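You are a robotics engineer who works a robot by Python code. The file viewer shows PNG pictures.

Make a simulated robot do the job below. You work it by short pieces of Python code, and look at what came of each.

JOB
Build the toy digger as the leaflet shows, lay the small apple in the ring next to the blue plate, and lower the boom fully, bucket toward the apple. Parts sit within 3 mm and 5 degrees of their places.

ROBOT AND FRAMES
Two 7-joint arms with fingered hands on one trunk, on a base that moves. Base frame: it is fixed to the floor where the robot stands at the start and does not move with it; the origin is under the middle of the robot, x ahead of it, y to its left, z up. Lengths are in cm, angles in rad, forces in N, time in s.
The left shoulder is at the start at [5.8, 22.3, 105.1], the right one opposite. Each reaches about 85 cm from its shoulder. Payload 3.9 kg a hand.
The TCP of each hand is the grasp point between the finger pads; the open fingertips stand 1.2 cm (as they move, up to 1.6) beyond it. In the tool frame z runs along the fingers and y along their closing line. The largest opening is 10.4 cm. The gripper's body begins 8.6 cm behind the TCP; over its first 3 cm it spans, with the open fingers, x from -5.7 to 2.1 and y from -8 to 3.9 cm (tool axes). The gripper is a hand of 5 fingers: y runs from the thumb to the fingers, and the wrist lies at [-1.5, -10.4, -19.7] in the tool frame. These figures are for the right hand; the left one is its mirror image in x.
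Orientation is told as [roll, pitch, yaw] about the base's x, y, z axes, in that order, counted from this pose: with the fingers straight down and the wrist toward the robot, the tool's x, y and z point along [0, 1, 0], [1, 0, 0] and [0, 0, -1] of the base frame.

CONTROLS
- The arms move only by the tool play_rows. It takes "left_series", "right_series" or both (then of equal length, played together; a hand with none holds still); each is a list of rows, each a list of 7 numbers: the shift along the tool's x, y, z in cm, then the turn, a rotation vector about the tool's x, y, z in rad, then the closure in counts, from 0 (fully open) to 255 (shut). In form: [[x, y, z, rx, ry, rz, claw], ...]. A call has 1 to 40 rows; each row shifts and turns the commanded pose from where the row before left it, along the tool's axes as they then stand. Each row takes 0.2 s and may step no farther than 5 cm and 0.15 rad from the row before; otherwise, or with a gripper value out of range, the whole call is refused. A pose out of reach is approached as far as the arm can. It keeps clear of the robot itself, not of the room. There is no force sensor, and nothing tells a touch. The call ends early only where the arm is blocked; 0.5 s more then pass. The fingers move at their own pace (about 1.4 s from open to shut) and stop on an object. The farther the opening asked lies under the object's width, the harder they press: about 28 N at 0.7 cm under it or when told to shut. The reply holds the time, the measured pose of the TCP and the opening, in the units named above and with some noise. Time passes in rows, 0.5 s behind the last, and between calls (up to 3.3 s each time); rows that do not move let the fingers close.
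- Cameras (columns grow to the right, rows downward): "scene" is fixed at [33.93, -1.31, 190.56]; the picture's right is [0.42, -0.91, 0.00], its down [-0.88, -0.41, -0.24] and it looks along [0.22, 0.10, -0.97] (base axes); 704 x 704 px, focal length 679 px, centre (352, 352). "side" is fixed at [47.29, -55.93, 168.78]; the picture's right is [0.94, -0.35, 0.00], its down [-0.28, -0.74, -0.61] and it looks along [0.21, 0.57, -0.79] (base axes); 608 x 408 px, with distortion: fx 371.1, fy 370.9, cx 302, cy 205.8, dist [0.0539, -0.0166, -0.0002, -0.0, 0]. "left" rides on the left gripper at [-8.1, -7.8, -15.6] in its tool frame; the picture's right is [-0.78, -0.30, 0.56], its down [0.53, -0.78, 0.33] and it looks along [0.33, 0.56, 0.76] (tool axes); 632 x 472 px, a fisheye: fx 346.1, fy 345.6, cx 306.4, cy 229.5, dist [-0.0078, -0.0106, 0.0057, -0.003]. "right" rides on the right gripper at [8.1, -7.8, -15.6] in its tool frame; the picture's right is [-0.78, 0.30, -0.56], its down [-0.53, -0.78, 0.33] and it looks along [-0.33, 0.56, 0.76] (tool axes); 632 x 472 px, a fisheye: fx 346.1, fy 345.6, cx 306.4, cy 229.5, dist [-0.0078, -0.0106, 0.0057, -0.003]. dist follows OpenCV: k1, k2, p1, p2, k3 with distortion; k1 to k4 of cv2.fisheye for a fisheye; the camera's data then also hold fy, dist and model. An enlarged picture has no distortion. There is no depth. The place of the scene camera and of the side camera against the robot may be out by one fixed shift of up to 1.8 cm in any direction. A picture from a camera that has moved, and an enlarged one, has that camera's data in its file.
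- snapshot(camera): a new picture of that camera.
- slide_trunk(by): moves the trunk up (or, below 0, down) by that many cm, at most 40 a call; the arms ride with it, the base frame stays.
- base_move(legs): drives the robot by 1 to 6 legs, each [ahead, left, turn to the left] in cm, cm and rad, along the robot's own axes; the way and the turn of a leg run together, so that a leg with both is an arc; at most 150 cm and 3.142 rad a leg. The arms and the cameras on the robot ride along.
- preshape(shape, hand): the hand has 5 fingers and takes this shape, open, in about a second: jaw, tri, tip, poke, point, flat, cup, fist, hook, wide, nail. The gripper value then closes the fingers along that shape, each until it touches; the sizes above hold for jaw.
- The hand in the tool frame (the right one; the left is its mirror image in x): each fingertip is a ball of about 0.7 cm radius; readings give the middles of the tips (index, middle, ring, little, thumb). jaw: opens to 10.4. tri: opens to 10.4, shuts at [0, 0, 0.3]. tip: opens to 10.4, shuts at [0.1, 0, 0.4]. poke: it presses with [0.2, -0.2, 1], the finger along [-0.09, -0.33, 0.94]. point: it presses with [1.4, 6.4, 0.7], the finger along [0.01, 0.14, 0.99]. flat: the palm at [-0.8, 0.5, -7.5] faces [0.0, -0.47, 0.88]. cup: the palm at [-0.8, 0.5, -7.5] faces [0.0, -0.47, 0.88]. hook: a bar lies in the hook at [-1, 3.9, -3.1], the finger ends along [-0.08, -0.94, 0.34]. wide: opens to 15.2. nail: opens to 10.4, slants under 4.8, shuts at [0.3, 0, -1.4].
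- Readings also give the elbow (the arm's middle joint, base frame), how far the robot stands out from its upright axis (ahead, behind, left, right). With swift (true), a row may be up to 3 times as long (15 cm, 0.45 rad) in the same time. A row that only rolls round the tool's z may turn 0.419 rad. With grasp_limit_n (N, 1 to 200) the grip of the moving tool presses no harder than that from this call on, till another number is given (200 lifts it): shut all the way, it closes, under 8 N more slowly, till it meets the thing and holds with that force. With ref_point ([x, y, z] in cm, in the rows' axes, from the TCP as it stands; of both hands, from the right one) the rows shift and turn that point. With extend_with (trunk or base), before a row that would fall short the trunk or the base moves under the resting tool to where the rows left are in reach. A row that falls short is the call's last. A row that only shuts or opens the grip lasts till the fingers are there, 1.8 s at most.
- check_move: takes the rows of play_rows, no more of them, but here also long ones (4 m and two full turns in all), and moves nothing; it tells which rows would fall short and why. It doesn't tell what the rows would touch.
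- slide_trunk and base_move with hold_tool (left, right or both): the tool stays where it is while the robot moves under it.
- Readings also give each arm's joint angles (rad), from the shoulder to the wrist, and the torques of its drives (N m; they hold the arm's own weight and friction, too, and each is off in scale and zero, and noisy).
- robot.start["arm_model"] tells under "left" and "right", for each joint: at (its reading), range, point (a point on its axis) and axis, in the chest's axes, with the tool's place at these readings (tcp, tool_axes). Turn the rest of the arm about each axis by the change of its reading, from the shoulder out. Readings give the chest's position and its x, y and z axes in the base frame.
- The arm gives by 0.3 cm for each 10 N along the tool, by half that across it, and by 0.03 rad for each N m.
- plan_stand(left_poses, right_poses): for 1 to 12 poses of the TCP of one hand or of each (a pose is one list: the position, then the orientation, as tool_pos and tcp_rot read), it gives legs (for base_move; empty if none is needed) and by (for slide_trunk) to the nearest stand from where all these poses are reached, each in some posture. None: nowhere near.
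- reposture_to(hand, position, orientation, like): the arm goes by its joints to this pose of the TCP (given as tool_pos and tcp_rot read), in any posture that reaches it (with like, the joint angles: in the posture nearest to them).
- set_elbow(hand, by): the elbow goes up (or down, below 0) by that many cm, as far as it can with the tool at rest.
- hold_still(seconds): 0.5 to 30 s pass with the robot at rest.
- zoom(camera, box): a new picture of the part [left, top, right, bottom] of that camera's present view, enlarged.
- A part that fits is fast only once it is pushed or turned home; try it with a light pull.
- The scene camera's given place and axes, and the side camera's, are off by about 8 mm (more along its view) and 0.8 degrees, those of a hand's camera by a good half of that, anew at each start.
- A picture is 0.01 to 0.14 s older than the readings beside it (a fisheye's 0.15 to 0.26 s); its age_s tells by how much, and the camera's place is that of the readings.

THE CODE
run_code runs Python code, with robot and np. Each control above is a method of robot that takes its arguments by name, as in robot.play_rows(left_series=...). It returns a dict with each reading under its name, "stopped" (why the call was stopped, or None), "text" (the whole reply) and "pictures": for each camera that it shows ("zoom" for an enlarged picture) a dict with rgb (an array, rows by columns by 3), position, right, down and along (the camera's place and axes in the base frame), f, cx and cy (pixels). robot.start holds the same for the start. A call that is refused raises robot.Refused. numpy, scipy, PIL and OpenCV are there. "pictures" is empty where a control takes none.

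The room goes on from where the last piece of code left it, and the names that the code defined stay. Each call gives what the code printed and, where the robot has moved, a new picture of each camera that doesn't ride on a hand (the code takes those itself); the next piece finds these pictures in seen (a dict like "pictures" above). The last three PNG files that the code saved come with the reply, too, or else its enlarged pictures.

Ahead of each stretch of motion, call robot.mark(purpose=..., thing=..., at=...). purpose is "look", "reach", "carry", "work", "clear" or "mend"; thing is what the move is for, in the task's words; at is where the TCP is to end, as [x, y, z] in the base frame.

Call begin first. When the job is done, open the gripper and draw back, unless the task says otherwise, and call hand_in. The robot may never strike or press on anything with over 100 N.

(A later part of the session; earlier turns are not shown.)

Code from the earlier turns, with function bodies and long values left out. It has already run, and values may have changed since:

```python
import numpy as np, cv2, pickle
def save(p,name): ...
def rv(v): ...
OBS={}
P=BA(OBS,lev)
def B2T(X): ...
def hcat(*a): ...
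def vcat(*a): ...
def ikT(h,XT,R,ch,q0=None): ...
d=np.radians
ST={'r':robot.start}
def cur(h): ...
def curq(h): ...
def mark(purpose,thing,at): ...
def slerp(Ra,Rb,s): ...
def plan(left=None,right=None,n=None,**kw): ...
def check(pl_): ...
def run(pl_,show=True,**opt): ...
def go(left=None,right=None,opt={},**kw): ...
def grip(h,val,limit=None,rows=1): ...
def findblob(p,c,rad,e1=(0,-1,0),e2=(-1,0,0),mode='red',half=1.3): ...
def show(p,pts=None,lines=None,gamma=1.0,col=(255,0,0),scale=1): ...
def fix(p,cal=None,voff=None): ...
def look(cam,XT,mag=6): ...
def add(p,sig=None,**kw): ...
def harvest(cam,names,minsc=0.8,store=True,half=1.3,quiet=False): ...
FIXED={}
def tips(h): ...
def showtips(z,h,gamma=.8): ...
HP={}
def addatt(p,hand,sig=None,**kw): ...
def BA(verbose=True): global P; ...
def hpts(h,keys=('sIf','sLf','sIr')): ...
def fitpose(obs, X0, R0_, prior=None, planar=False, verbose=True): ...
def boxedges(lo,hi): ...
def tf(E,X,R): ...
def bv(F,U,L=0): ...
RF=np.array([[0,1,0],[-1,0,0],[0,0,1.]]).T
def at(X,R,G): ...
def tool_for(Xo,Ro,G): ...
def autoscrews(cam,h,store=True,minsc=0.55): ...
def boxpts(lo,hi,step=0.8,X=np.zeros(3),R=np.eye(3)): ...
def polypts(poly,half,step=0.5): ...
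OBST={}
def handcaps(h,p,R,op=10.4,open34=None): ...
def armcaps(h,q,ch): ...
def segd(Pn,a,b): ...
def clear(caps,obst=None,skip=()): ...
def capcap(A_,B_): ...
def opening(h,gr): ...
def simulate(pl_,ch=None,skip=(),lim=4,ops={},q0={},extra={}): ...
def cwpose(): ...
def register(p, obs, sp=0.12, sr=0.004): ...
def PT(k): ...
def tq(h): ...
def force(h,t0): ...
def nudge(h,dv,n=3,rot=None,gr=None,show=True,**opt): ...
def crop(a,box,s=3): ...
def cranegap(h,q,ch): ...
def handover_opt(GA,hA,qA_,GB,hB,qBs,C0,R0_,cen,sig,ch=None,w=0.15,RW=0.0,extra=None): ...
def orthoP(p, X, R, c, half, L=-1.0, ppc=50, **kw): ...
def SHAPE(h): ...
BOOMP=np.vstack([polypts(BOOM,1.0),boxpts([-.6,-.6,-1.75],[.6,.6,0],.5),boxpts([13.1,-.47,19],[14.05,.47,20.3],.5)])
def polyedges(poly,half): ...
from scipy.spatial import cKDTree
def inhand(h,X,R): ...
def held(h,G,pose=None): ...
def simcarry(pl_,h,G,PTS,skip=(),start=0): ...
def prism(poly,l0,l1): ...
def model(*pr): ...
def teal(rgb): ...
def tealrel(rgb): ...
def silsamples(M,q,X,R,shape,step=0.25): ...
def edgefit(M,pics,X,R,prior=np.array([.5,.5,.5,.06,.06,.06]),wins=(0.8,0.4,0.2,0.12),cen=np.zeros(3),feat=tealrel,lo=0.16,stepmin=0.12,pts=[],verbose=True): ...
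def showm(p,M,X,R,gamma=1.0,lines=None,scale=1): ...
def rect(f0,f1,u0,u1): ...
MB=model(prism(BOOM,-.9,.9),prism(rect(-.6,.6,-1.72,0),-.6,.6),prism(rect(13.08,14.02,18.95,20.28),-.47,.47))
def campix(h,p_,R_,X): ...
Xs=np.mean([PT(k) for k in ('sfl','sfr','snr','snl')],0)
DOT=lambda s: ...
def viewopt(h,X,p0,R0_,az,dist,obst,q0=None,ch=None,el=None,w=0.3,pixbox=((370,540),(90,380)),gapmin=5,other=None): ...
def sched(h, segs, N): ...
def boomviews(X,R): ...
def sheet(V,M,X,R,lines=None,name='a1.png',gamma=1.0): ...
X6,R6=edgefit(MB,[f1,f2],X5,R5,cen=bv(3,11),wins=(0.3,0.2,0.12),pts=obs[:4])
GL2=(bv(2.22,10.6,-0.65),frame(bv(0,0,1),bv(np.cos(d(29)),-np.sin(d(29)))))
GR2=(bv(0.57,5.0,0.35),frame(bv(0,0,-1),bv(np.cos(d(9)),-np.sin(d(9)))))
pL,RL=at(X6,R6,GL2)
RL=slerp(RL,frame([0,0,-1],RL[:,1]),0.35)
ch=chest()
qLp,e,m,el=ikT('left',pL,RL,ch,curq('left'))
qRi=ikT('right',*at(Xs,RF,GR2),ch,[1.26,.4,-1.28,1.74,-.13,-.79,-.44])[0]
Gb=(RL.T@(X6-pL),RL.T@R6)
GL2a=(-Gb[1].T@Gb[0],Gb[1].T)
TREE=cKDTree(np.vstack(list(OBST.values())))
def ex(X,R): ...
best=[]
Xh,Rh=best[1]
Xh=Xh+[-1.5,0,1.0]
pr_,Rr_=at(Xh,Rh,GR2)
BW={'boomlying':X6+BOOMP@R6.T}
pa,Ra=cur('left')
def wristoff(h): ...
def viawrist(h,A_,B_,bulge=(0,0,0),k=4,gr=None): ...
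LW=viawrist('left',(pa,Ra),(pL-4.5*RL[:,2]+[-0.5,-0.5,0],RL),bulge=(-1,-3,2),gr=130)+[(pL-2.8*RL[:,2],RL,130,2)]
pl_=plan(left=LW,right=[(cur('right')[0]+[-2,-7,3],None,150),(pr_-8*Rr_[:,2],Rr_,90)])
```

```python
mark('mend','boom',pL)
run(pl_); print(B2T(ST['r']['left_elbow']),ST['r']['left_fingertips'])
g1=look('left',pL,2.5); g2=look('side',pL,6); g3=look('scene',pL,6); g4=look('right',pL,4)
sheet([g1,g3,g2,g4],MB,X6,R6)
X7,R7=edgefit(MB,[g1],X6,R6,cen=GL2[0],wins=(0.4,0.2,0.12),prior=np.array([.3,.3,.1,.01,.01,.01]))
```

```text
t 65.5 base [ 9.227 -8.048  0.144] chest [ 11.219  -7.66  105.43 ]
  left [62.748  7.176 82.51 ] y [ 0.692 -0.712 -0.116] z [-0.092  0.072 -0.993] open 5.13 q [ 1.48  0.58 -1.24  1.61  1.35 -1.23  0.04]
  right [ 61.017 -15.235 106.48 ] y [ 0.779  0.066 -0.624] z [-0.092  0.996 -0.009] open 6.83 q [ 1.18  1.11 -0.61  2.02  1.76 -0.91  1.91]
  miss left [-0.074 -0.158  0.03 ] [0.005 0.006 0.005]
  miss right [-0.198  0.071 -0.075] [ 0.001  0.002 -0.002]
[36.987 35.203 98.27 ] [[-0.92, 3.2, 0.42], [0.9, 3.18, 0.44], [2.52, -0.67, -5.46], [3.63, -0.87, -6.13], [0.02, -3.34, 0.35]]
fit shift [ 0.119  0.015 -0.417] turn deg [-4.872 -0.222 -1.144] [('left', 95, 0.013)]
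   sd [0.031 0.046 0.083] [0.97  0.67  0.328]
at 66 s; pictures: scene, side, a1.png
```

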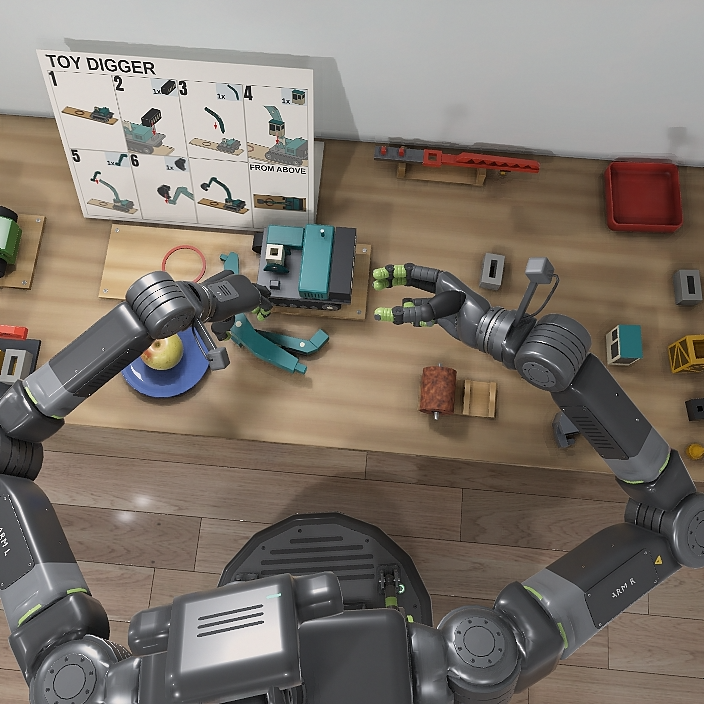

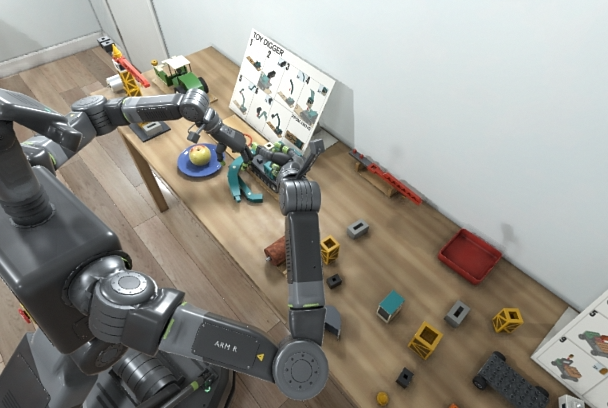

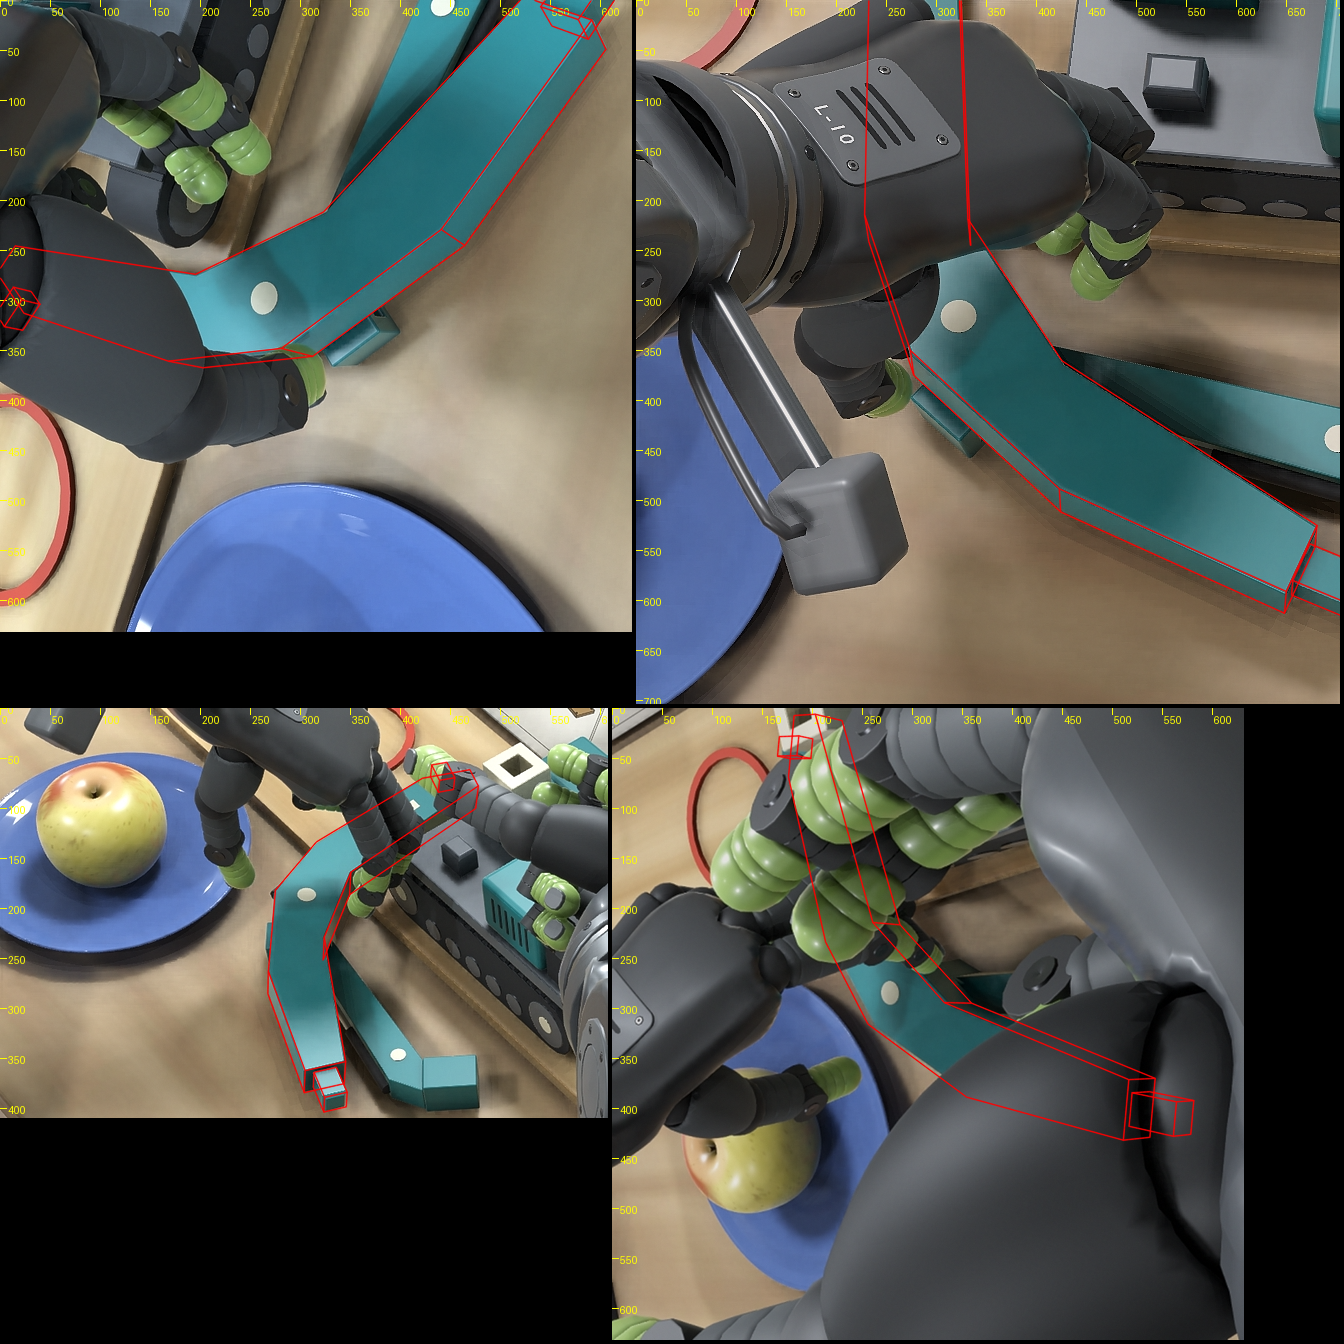

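```python
t0=tq('left')
go(left=[(pL,RL,130)],n=5); print(force('left',t0))
grip('left',255,rows=3)
g1=look('left',pL,2.2); g2=look('side',pL,5); g3=look('scene',pL,4.5)
X7,R7=edgefit(MB,[g1,g2,g3],X6,R6,cen=GL2[0]); print('tips',(tips('left')-X7)@R7)
sheet([g1,g3,g2],MB,X7,R7)
```

```text
t 67.0 base [ 9.218 -8.044  0.144] chest [ 11.142  -7.695 105.44 ]
  left [62.637  7.506 79.74 ] y [ 0.686 -0.721 -0.097] z [-0.075  0.063 -0.995] open 5.06 q [ 1.43  0.6  -1.25  1.62  1.32 -1.17  0.01]
  right [ 60.997 -15.26  106.47 ] y [ 0.779  0.066 -0.624] z [-0.092  0.996 -0.009] open 6.83 q [ 1.18  1.11 -0.61  2.02  1.76 -0.91  1.91]
  miss left [ 0.054 -0.016  0.044] [-0.005 -0.011 -0.007]
[-2.421 -0.793  3.39 ]
grip left open 2.55 [[-0.84, 1.81, 0.29], [0.91, 2.0, 0.42], [2.51, -0.7, -5.99], [3.66, -0.81, -6.66], [0.0, -2.17, 0.26]]
fit shift [-0.024  0.079 -0.025] turn deg [0.73  0.058 0.052] [('left', 75, 0.018), ('side', 146, 0.042), ('scene', 144, 0.027)]
   sd [0.016 0.014 0.019] [0.254 0.235 0.058]
tips [[ 3.538 -0.608  8.967]
 [ 4.571 -0.493 10.394]
 [ 2.598 -6.686 13.343]
 [ 3.024 -7.346 14.422]
 [ 0.492 -0.344 11.65 ]]
at 69 s; pictures: scene, side, a1.png
```

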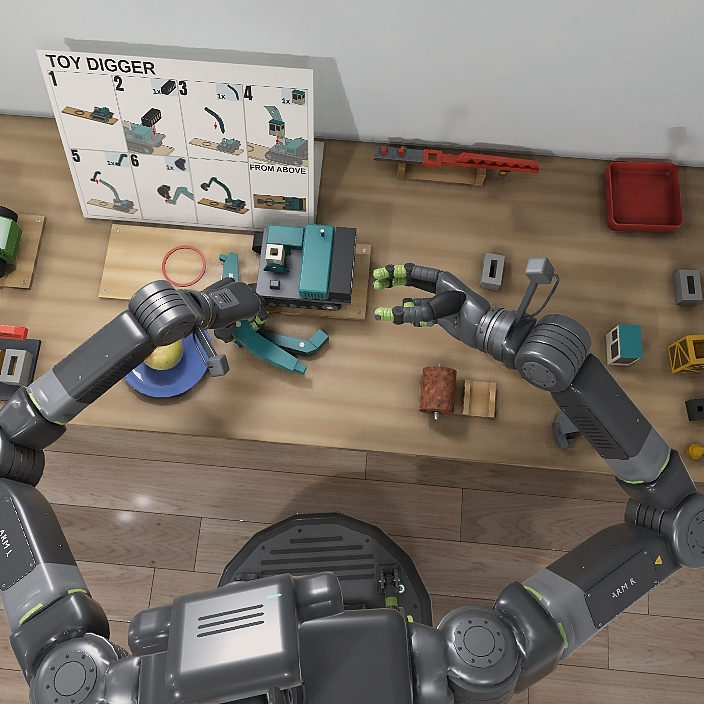

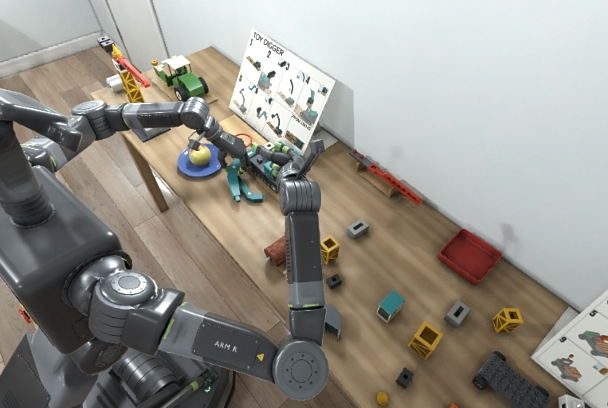

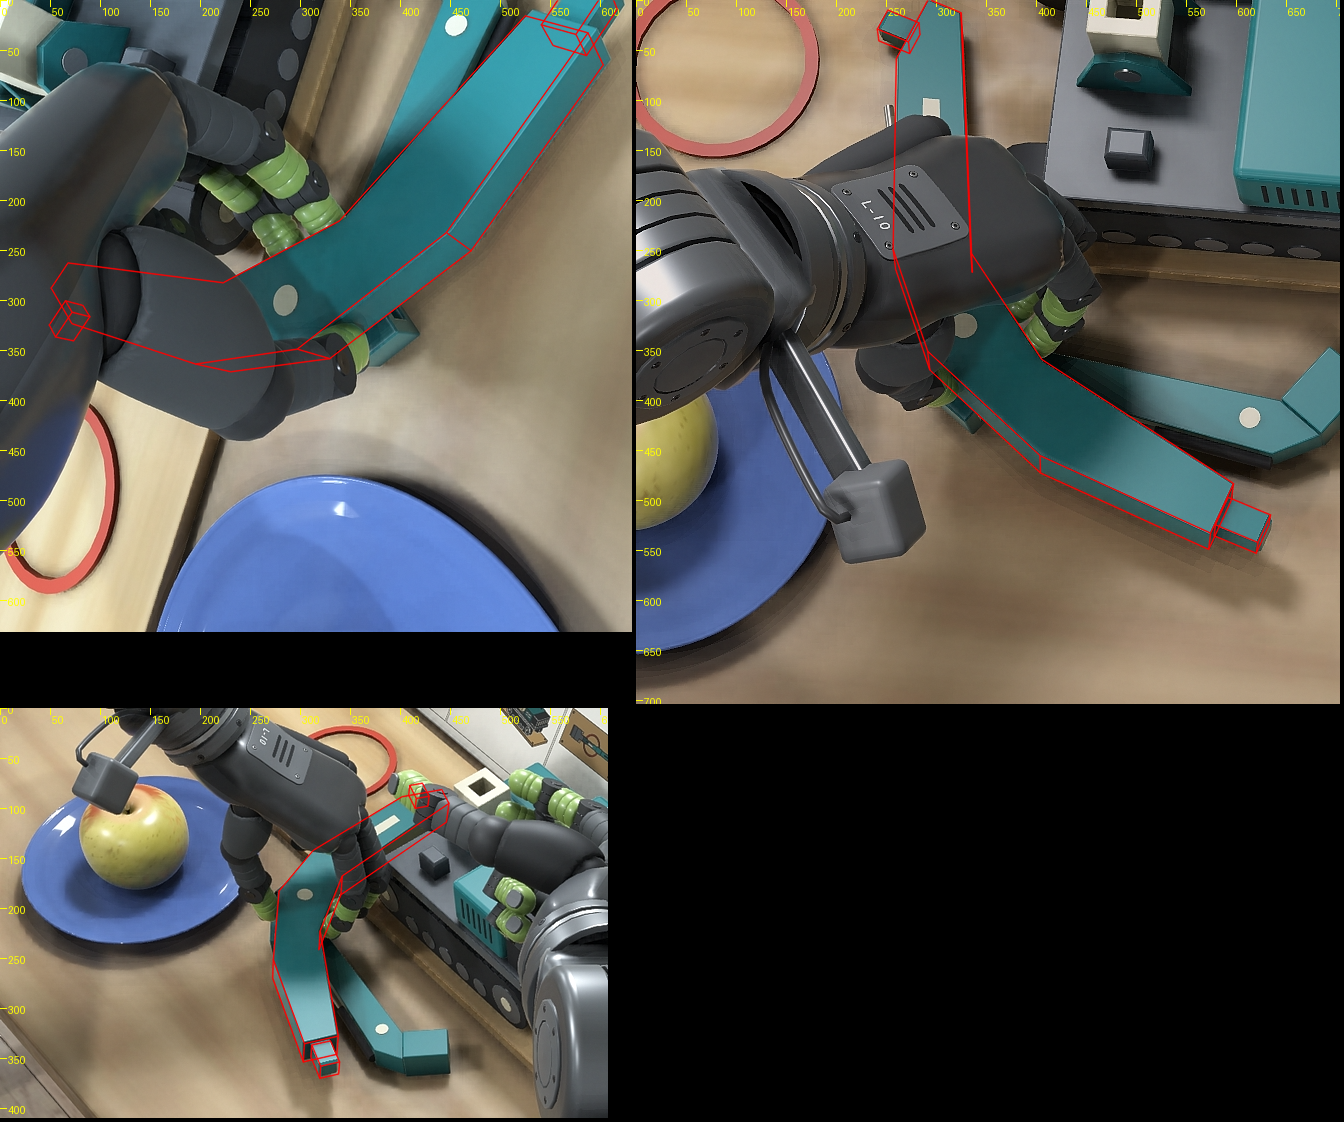

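```python
Gb=inhand('left',X7,R7); p,R=cur('left')
pl_=plan(left=[(p+[-0.3,0.3,2.0],R,None,2.5),(p+[-3,-1,7.5],R)],v=2.5); simulate(pl_,ops={'left':3.2}); simcarry(pl_,'left',Gb,BOOMP,start=1)
run(pl_); print(ST['r']['left_fingertips'])
Xe,Re=held('left',Gb); c_=Xe+Re@bv(3,10)
g1=look('left',c_,2.2); g2=look('side',c_,4.5); g3=look('scene',c_,4)
X8,R8=edgefit(MB,[g1,g2,g3],Xe,Re,cen=GL2[0],wins=(1.2,0.8,0.4,0.2,0.12)); print('tips',(tips('left')-X8)@R8)
sheet([g1,g3,g2],MB,X8,R8)
```

```text
sim left 7 rows err 0.00 margin 0.75 [ 1.58  0.63 -1.26  1.74  1.42 -1.26  0.14] elbow [ 36.  36. 101.]
  near: {('left', 'crane'): (3.4, 'fore', 2), ('left', 'digger'): (0.8, 'middle', 0), ('left', 'table'): (2.2, 'middletip', 0)} arm-arm (np.float64(17.9), 'palm', 'middletip', 6)
  load near: {'digger': (0.8, 1), 'table': (1.4, 1)}
t 70.5 base [ 9.227 -8.048  0.144] chest [ 11.179  -7.624 105.74 ]
  left [59.689  6.558 87.22 ] y [ 0.69  -0.717 -0.104] z [-0.085  0.062 -0.994] open 2.32 q [ 1.54  0.62 -1.21  1.75  1.39 -1.3   0.14]
  right [ 61.028 -15.261 106.47 ] y [ 0.779  0.066 -0.624] z [-0.092  0.996 -0.009] open 6.83 q [ 1.17  1.11 -0.61  2.02  1.76 -0.91  1.91]
  miss left [-0.016  0.013 -0.04 ] [0.    0.003 0.004]
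[[-0.95, 1.76, 0.4], [0.91, 2.0, 0.42], [2.48, -0.4, -6.63], [3.7, -0.6, -7.03], [0.0, -2.17, 0.26]]
fit shift [-0.082  0.013  0.06 ] turn deg [-0.735 -0.278 -1.028] [('left', 92, 0.016), ('side', 166, 0.068), ('scene', 172, 0.032)]
   sd [0.015 0.013 0.023] [0.256 0.204 0.047]
tips [[ 3.569 -0.422  8.926]
 [ 4.664 -0.421 10.449]
 [ 2.91  -7.313 13.16 ]
 [ 3.291 -7.703 14.34 ]
 [ 0.56  -0.321 11.628]]
at 70 s; pictures: scene, side, a1.png
```

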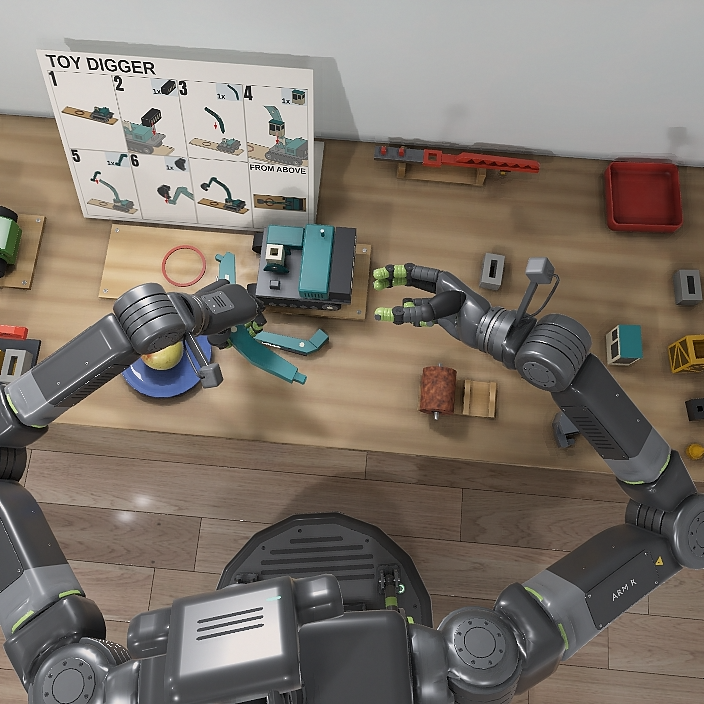

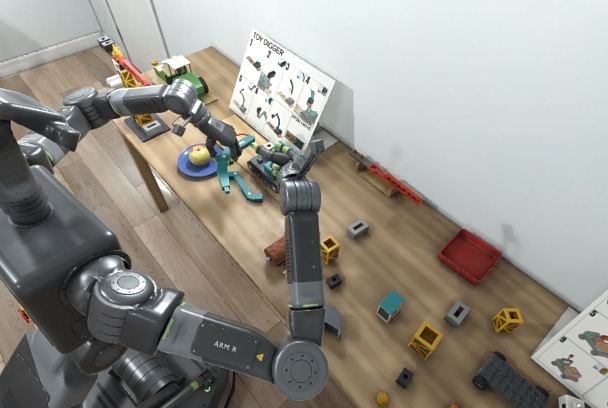

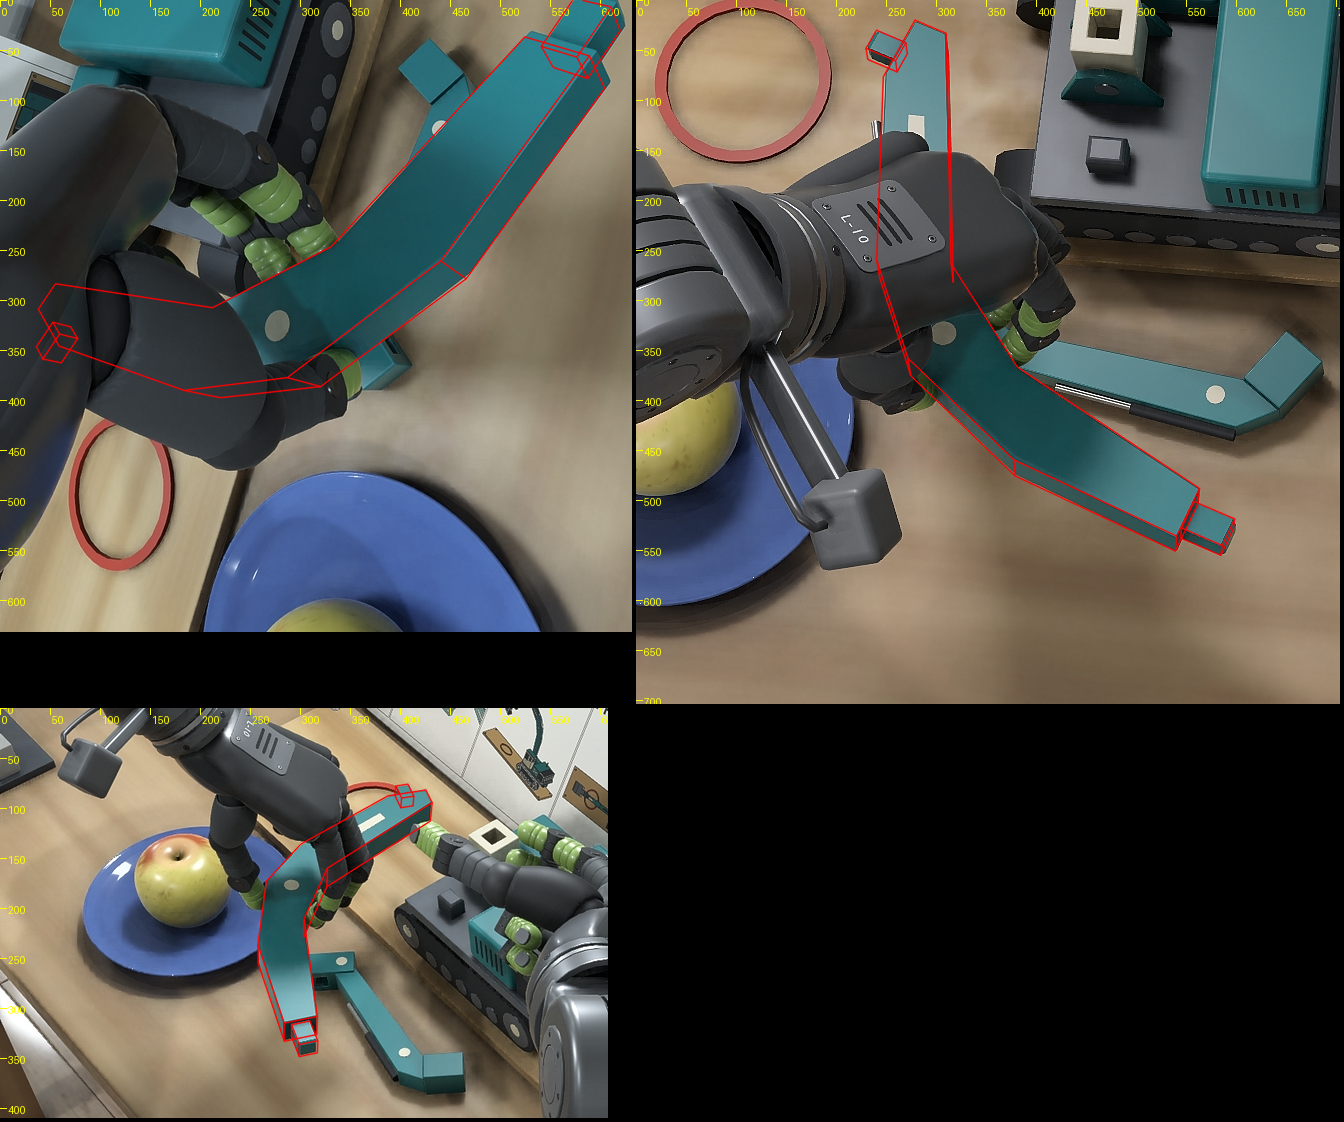

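```python
Gb=inhand('left',X8,R8); p,R=cur('left'); plh,Rlh=tool_for(Xh,Rh,Gb); print(plh,Rlh)
LW=[(p+[-3,-5,6],slerp(R,Rlh,0.2)),(plh+[-2,0,-2],slerp(R,Rlh,0.7)),(plh,Rlh)]
pl_=plan(left=LW,w=0.11); simulate(pl_,ops={'left':3.2}); simcarry(pl_,'left',Gb,BOOMP,start=0); check(pl_)
```

```text
[ 57.517  -6.605 101.286] [[-0.326  0.933  0.151]
 [-0.038  0.147 -0.988]
 [-0.945 -0.328 -0.012]]
sim left 20 rows err 0.00 margin 0.34 [ 0.89  0.41 -0.63  2.18  0.78 -0.99  2.04] elbow [31. 30. 83.]
  near: {('left', 'crane'): (4.2, 'fore', 0), ('left', 'table'): (2.8, 'fore', 19)} arm-arm (np.float64(6.7), 'indextip', 'middletip', 19)
  load near: {'digger': (3.5, 0), 'other': (1.1, 12)}
every row is in reach
left fingertips at the last pose, as now bent (base frame): [[58.0, 14.5, 101.5], [57.7, 14.3, 99.7], [51.8, 19.1, 99.1], [51.1, 19.2, 98.0], [54.4, 12.6, 101.9]]
at 70 s; pictures: scene, side
```

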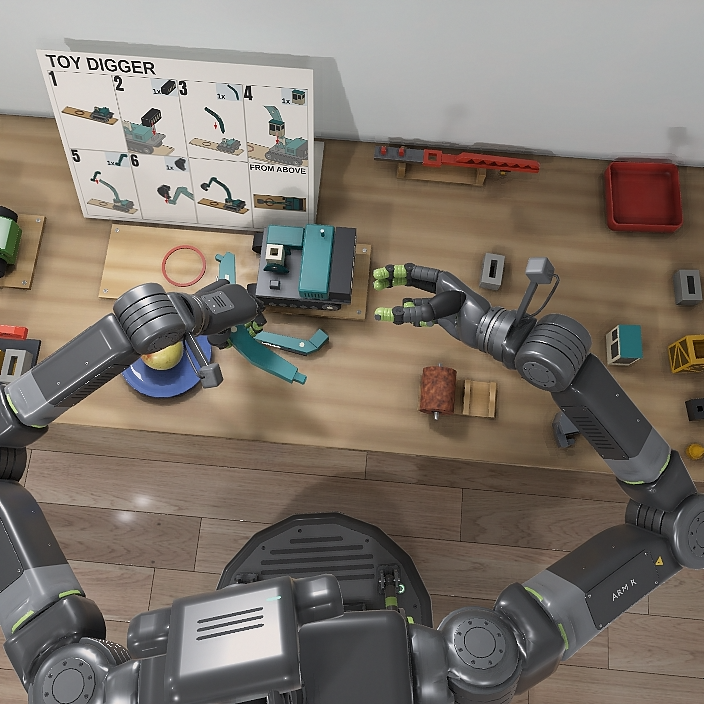

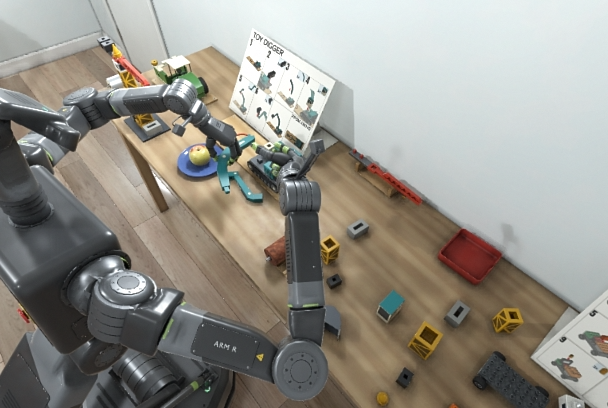

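```python
LW=[(p+[-3,-4,5.5],slerp(R,Rlh,0.2)),(plh+[-2.5,3.0,-2],slerp(R,Rlh,0.72)),(plh,Rlh)]
pl_=plan(left=LW,w=0.11); simulate(pl_,ops={'left':3.2}); simcarry(pl_,'left',Gb,BOOMP,start=0)
mark('carry','boom',plh)
run(pl_); print(ST['r']['left_fingertips'])
Xe,Re=held('left',Gb); c_=Xe+Re@bv(2,8)
V=[look('left',c_,2.2),look('right',c_,2.2),look('side',c_+[0,0,-3],4),look('scene',c_,4)]
X8,R8=edgefit(MB,V,Xe,Re,cen=GR2[0],wins=(1.2,0.8,0.4,0.2,0.12)); print('tips',(tips('left')-X8)@R8)
sheet(V,MB,X8,R8)
```

```text
sim left 20 rows err 0.00 margin 0.34 [ 0.89  0.41 -0.63  2.18  0.78 -0.99  2.04] elbow [31. 30. 83.]
  near: {('left', 'crane'): (4.2, 'fore', 0), ('left', 'table'): (2.8, 'fore', 19)} arm-arm (np.float64(6.7), 'indextip', 'middletip', 19)
  load near: {'digger': (3.5, 0), 'other': (3.9, 12)}
t 74.9 base [ 9.218 -8.044  0.144] chest [ 11.163  -7.639 105.69 ]
  left [ 57.352  -6.671 101.2  ] y [ 0.935  0.141 -0.324] z [ 0.145 -0.989 -0.01 ] open 2.26 q [ 1.04  0.56 -0.81  2.18  0.76 -0.84  2.23]
  right [ 61.025 -15.27  106.48 ] y [ 0.779  0.066 -0.624] z [-0.092  0.996 -0.009] open 6.83 q [ 1.17  1.11 -0.61  2.02  1.76 -0.91  1.91]
  miss left [-0.165 -0.066 -0.086] [-0.001 -0.005 -0.006]
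[[-0.95, 1.76, 0.4], [0.78, 1.93, 0.41], [2.48, -0.4, -6.63], [3.7, -0.6, -7.03], [-0.05, -2.34, 0.3]]
fit shift [0.171 0.353 0.221] turn deg [0.37  0.793 2.32 ] [('left', 124, 0.034), ('right', 65, 0.207), ('side', 204, 0.05), ('scene', 107, 0.123)]
   sd [0.012 0.009 0.013] [0.1   0.067 0.213]
tips [[ 3.666 -0.09   9.176]
 [ 4.655 -0.098 10.606]
 [ 3.29  -7.101 13.246]
 [ 3.7   -7.506 14.411]
 [ 0.519 -0.112 11.956]]
at 75 s; pictures: scene, side, a1.png
```

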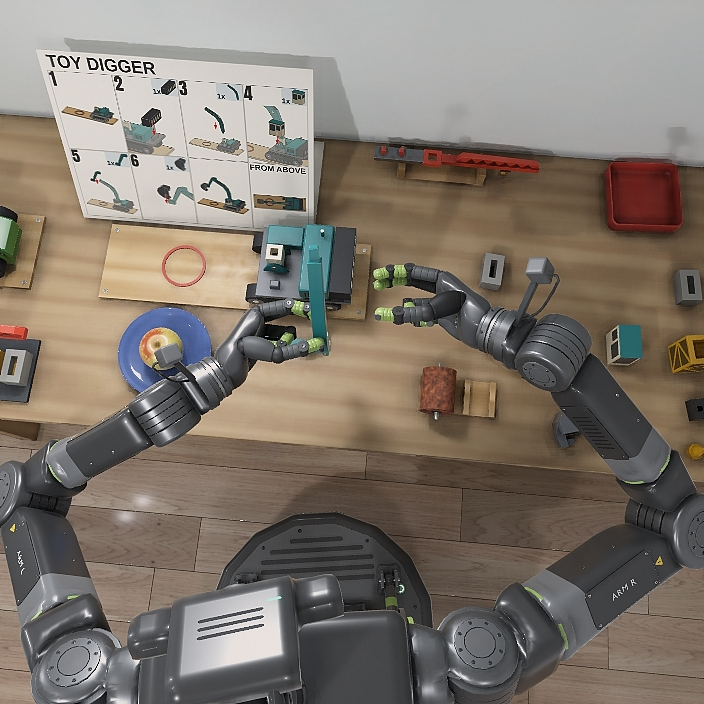

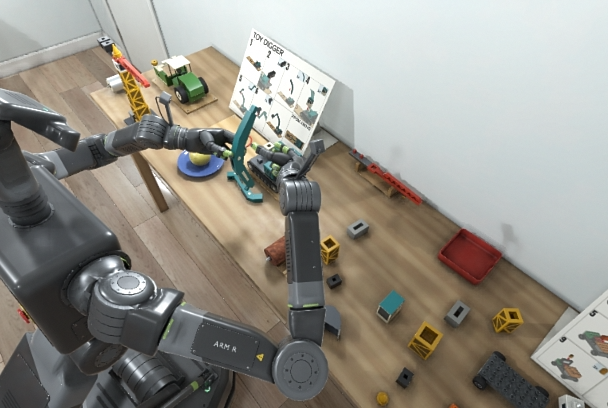

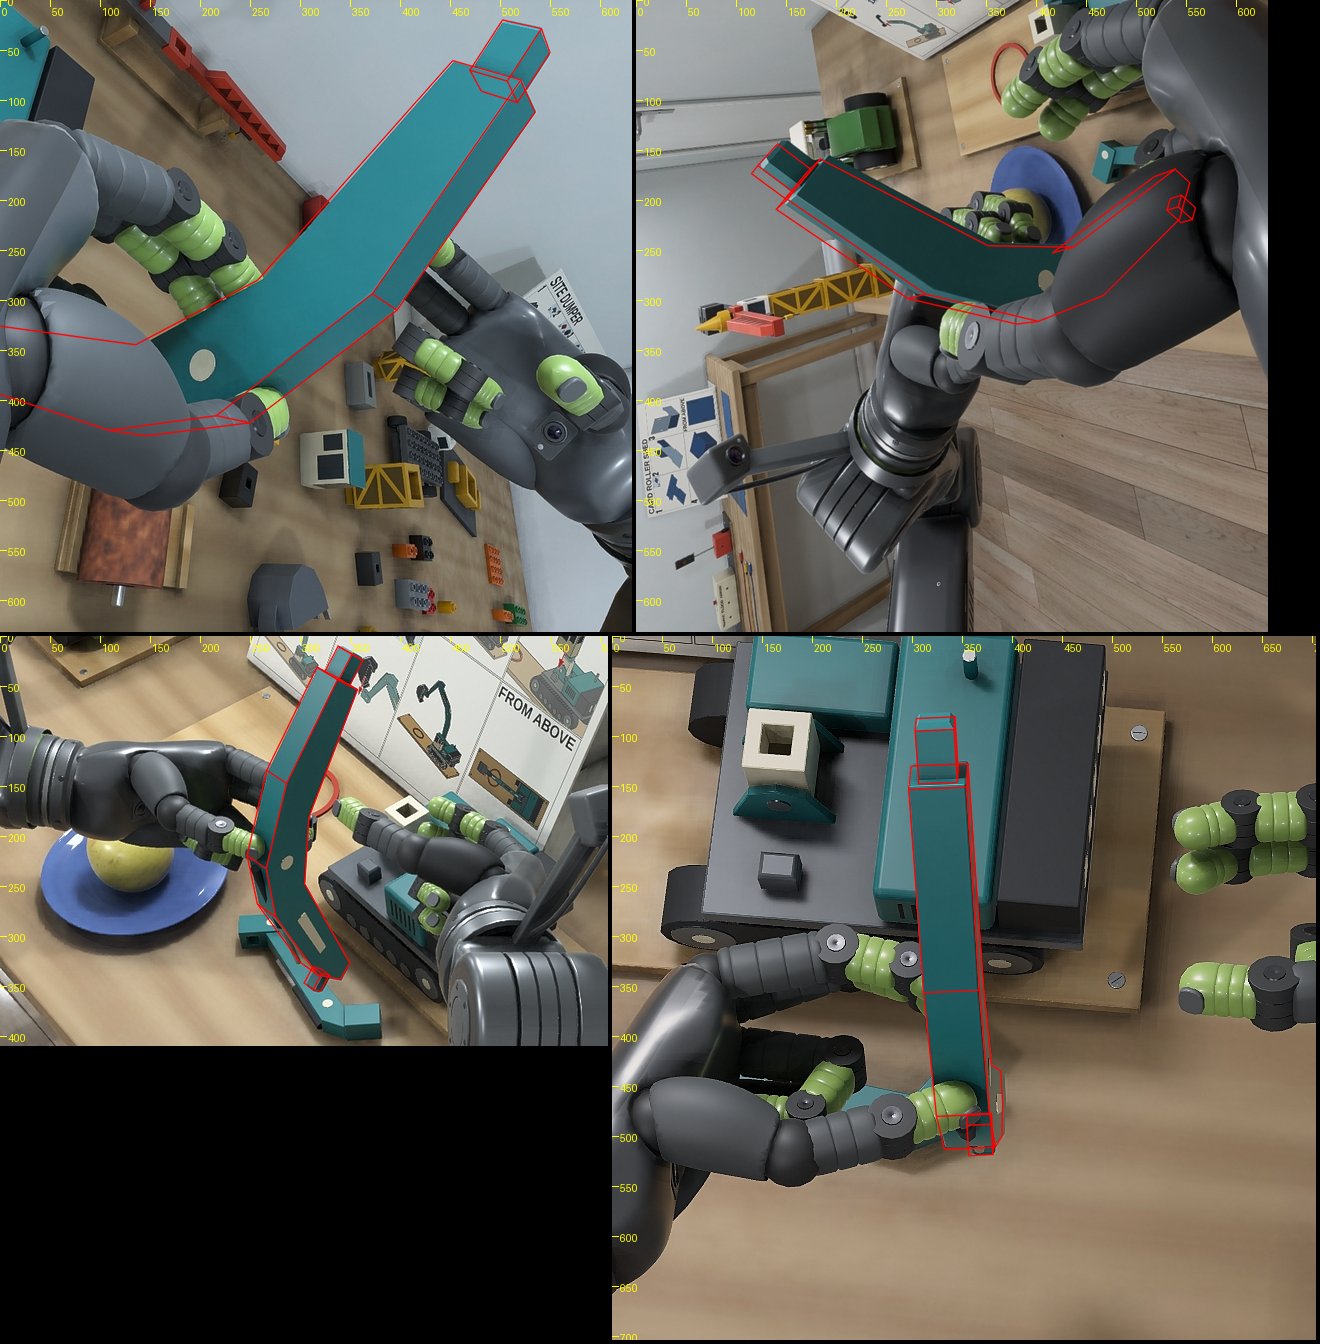

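```python
def forget(names):
    for k in names: OBS.pop(k,None)
P['d1o'],P['d2o']=P['d1'],P['d2']
for k in ('d1','d2','db','wfl','wfr','wnr','wnl','wbl','wbr'):
    if k in ('d1','d2','db'): OBS[k+'_0']=OBS.pop(k)
harvest('scene',['d2'],quiet=True); harvest('side',['d2'],quiet=True)
harvest('right',['d2','sln','slf','scn','scf'],quiet=True,minsc=0.85); harvest('left',['d2','scn','scf'],quiet=True,minsc=0.85)
w1=look('left',PT('cnl'),6); w2_=look('left',PT('ynl'),6); w3=look('right',PT('sfl'),6); w4=look('left',PT('gnl'),6)
pts_=[B2T(v) for v in P.values()]
save(vcat(hcat(show(w1,pts_),show(w2_,pts_)),hcat(show(w3,pts_),show(w4,pts_))),'a1.png')
```

```text
side d2 score 0.99 off [0.058 0.242 0.   ]
right sln score 0.95 off [-0.008 -0.475  0.   ]
right slf score 0.93 off [-0.025 -0.458  0.   ]
right scf score 0.95 off [-0.008 -0.342  0.   ]
at 75 s; pictures: a1.png
```

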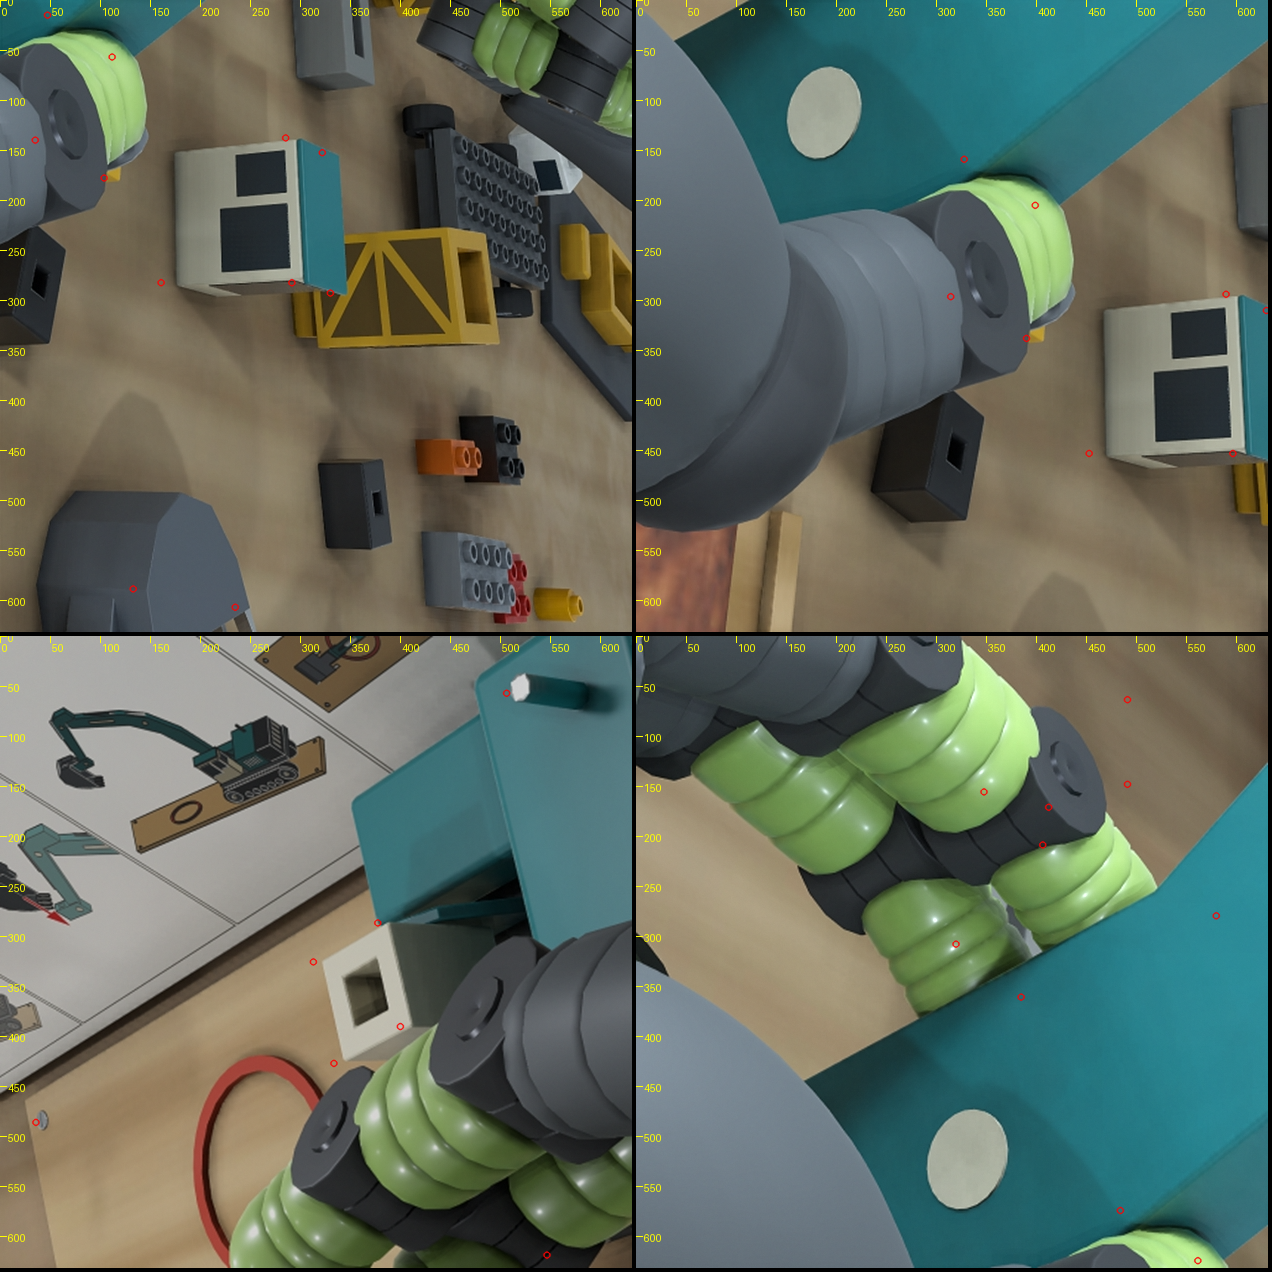

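```python
add(w1,cfl=(299,139),cfr=(337,153),cnr=(346,294),cnl=(305,283),cbl=(177,285),kB=(148,590))
add(w3,exh=(519,51),sfl=(323,325),sfr=(390,286),snl=(344,425),snr=(412,391))
FIXED['dip']=(FIXED['dip'][0],0.15)
BA(); print(HP['dip'])
for k in ('scn','scf','sln','slf','pnr','pfr','sfl','sfr','snr','snl','cnl','cbl'): print(k,PT(k))
X8,R8=edgefit(MB,V,X8,R8,cen=GR2[0],wins=(0.4,0.2,0.12)); print('tips',(tips('left')-X8)@R8)
for pp in ([V[0]],[V[1]],V[2:]): edgefit(MB,pp,X8,R8,cen=GR2[0],wins=(0.4,0.2,0.12),prior=np.array([.3,.3,.3,.02,.02,.02]))
```

```text
cost 88.44053055182027 shift [ 0.223 -0.998 -0.612] stands [[ 0.     0.     0.   ]
 [-0.047 -0.021 -0.326]
 [ 0.014  0.022  0.182]] hb [[-0.023 -0.007  0.038  0.486  0.34   0.142]
 [ 0.022  0.011 -0.035 -0.166  0.299 -0.201]]
scene [ 1.188 -0.136  0.904] [10.232 -7.29  -4.787]
side [ 0.291  1.654 -0.425] [4.546 3.941 2.353]
left [ 0.269 -0.202 -1.067] [-4.369  2.547 -3.275]
right [-0.049 -0.155 -0.331] [-2.393 -2.639  3.474]
('right', 9.8) [-0.02  -0.127 -0.069] [-0.75   0.827 -0.855]
('right', 19.7) [-0.016  0.071 -0.052] [-1.315 -0.275  0.103]
('right', 36.2) [-0.027  0.017  0.036] [-1.514 -1.278 -0.593]
('right', 74.9) [-0.098 -0.023  0.097] [-0.985 -1.371  1.555]
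  big pnr left ('left', 0.0) [2.664 1.784]
  big yfl left ('left', 0.0) [0.028 2.976]
hl [68.051  6.204 78.753] sd [0.081 0.098 0.118]
[ 1.401  5.283 -1.239]
scn [ 68.297 -11.645  76.875]
scf [ 79.912 -11.684  76.861]
sln [68.412 33.233 76.869]
slf [80.027 33.191 76.865]
pnr [ 67.905 -10.165  82.349]
pfr [ 80.274 -10.232  82.362]
sfl [75.477  3.993 86.738]
sfr [75.492  1.461 86.731]
snr [72.933  1.496 86.734]
snl [72.912  4.045 86.737]
cnl [ 62.499 -54.883  81.984]
cbl [ 62.757 -54.951  76.067]
fit shift [ 0.035 -0.012 -0.127] turn deg [-0.006  0.13  -0.1  ] [('left', 124, 0.049), ('right', 110, 0.1), ('side', 201, 0.052), ('scene', 107, 0.018)]
   sd [0.01  0.007 0.011] [0.085 0.063 0.146]
tips [[ 3.558 -0.104  9.11 ]
 [ 4.551 -0.11  10.537]
 [ 3.185 -7.108 13.19 ]
 [ 3.597 -7.512 14.355]
 [ 0.418 -0.118 11.897]]
fit shift [ 0.187 -0.296 -0.014] turn deg [-2.44  -0.339 -2.971] [('left', 126, 0.013)]
   sd [0.051 0.056 0.026] [0.72  0.57  1.338]
fit shift [ 0.118  0.549 -0.254] turn deg [-0.794  0.483 -0.033] [('right', 123, 0.013)]
   sd [0.017 0.127 0.041] [0.911 0.27  0.973]
fit shift [ 0.074  0.101 -0.05 ] turn deg [ 1.507 -0.155  2.191] [('side', 198, 0.041), ('scene', 174, 0.016)]
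   sd [0.022 0.01  0.03 ] [0.047 0.11  0.167]
at 75 s; pictures: none, as the robot has not moved
```

```python
pr_,Rr_=at(X8,R8,GR2)
pl_=plan(right=[(pr_-3*Rr_[:,2],Rr_,110),(pr_,Rr_,110,1.6)],n=7); simulate(pl_,ops={'left':3.0},extra={'boom':X8+BOOMP@R8.T})
mark('reach','boom',pr_)
run(pl_)
V=[look('left',pr_,2.5),look('right',pr_,2.5),look('side',pr_,6),look('scene',pr_,6)]
X9,R9=edgefit(MB,V,X8,R8,cen=GR2[0],wins=(0.4,0.2,0.12),prior=np.array([.3,.3,.3,.02,.02,.02])); print('tips',(tips('right')-X9)@R9)
sheet(V,MB,X9,R9)
```

```text
sim right 7 rows err 0.00 margin 0.48 [ 1.28  0.89 -0.74  2.03  1.53 -0.92  2.12] elbow [ 41. -51.  97.]
  near: {('right', 'boom'): (1.3, 'thumbtip', 5)} arm-arm (np.float64(1.8), 'index', 'middletip', 6)
t 76.6 base [ 9.218 -8.044  0.144] chest [ 11.177  -7.602 105.69 ]
  left [ 57.356  -6.63  101.17 ] y [ 0.935  0.141 -0.324] z [ 0.146 -0.989 -0.009] open 2.26 q [ 1.04  0.56 -0.82  2.18  0.76 -0.84  2.22]
  right [ 60.516  -7.031 106.48 ] y [ 0.773  0.099 -0.626] z [-0.131  0.991 -0.005] open 5.93 q [ 1.28  0.89 -0.74  2.03  1.53 -0.93  2.12]
  miss right [ 0.041  0.048 -0.015] [-0.001 -0.006  0.005]
fit shift [-0.036 -0.101  0.083] turn deg [-3.069 -0.402 -4.537] [('left', 120, 0.014), ('right', 85, 0.043), ('side', 109, 0.096), ('scene', 24, 0.008)]
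   sd [0.011 0.008 0.015] [0.331 0.118 0.391]
tips [[ 4.163 -0.534  3.51 ]
 [ 4.483 -0.566  5.292]
 [ 0.96   5.788  7.443]
 [ 1.121  6.557  8.573]
 [-2.966  0.266  5.683]]
at 77 s; pictures: scene, side, a1.png
```

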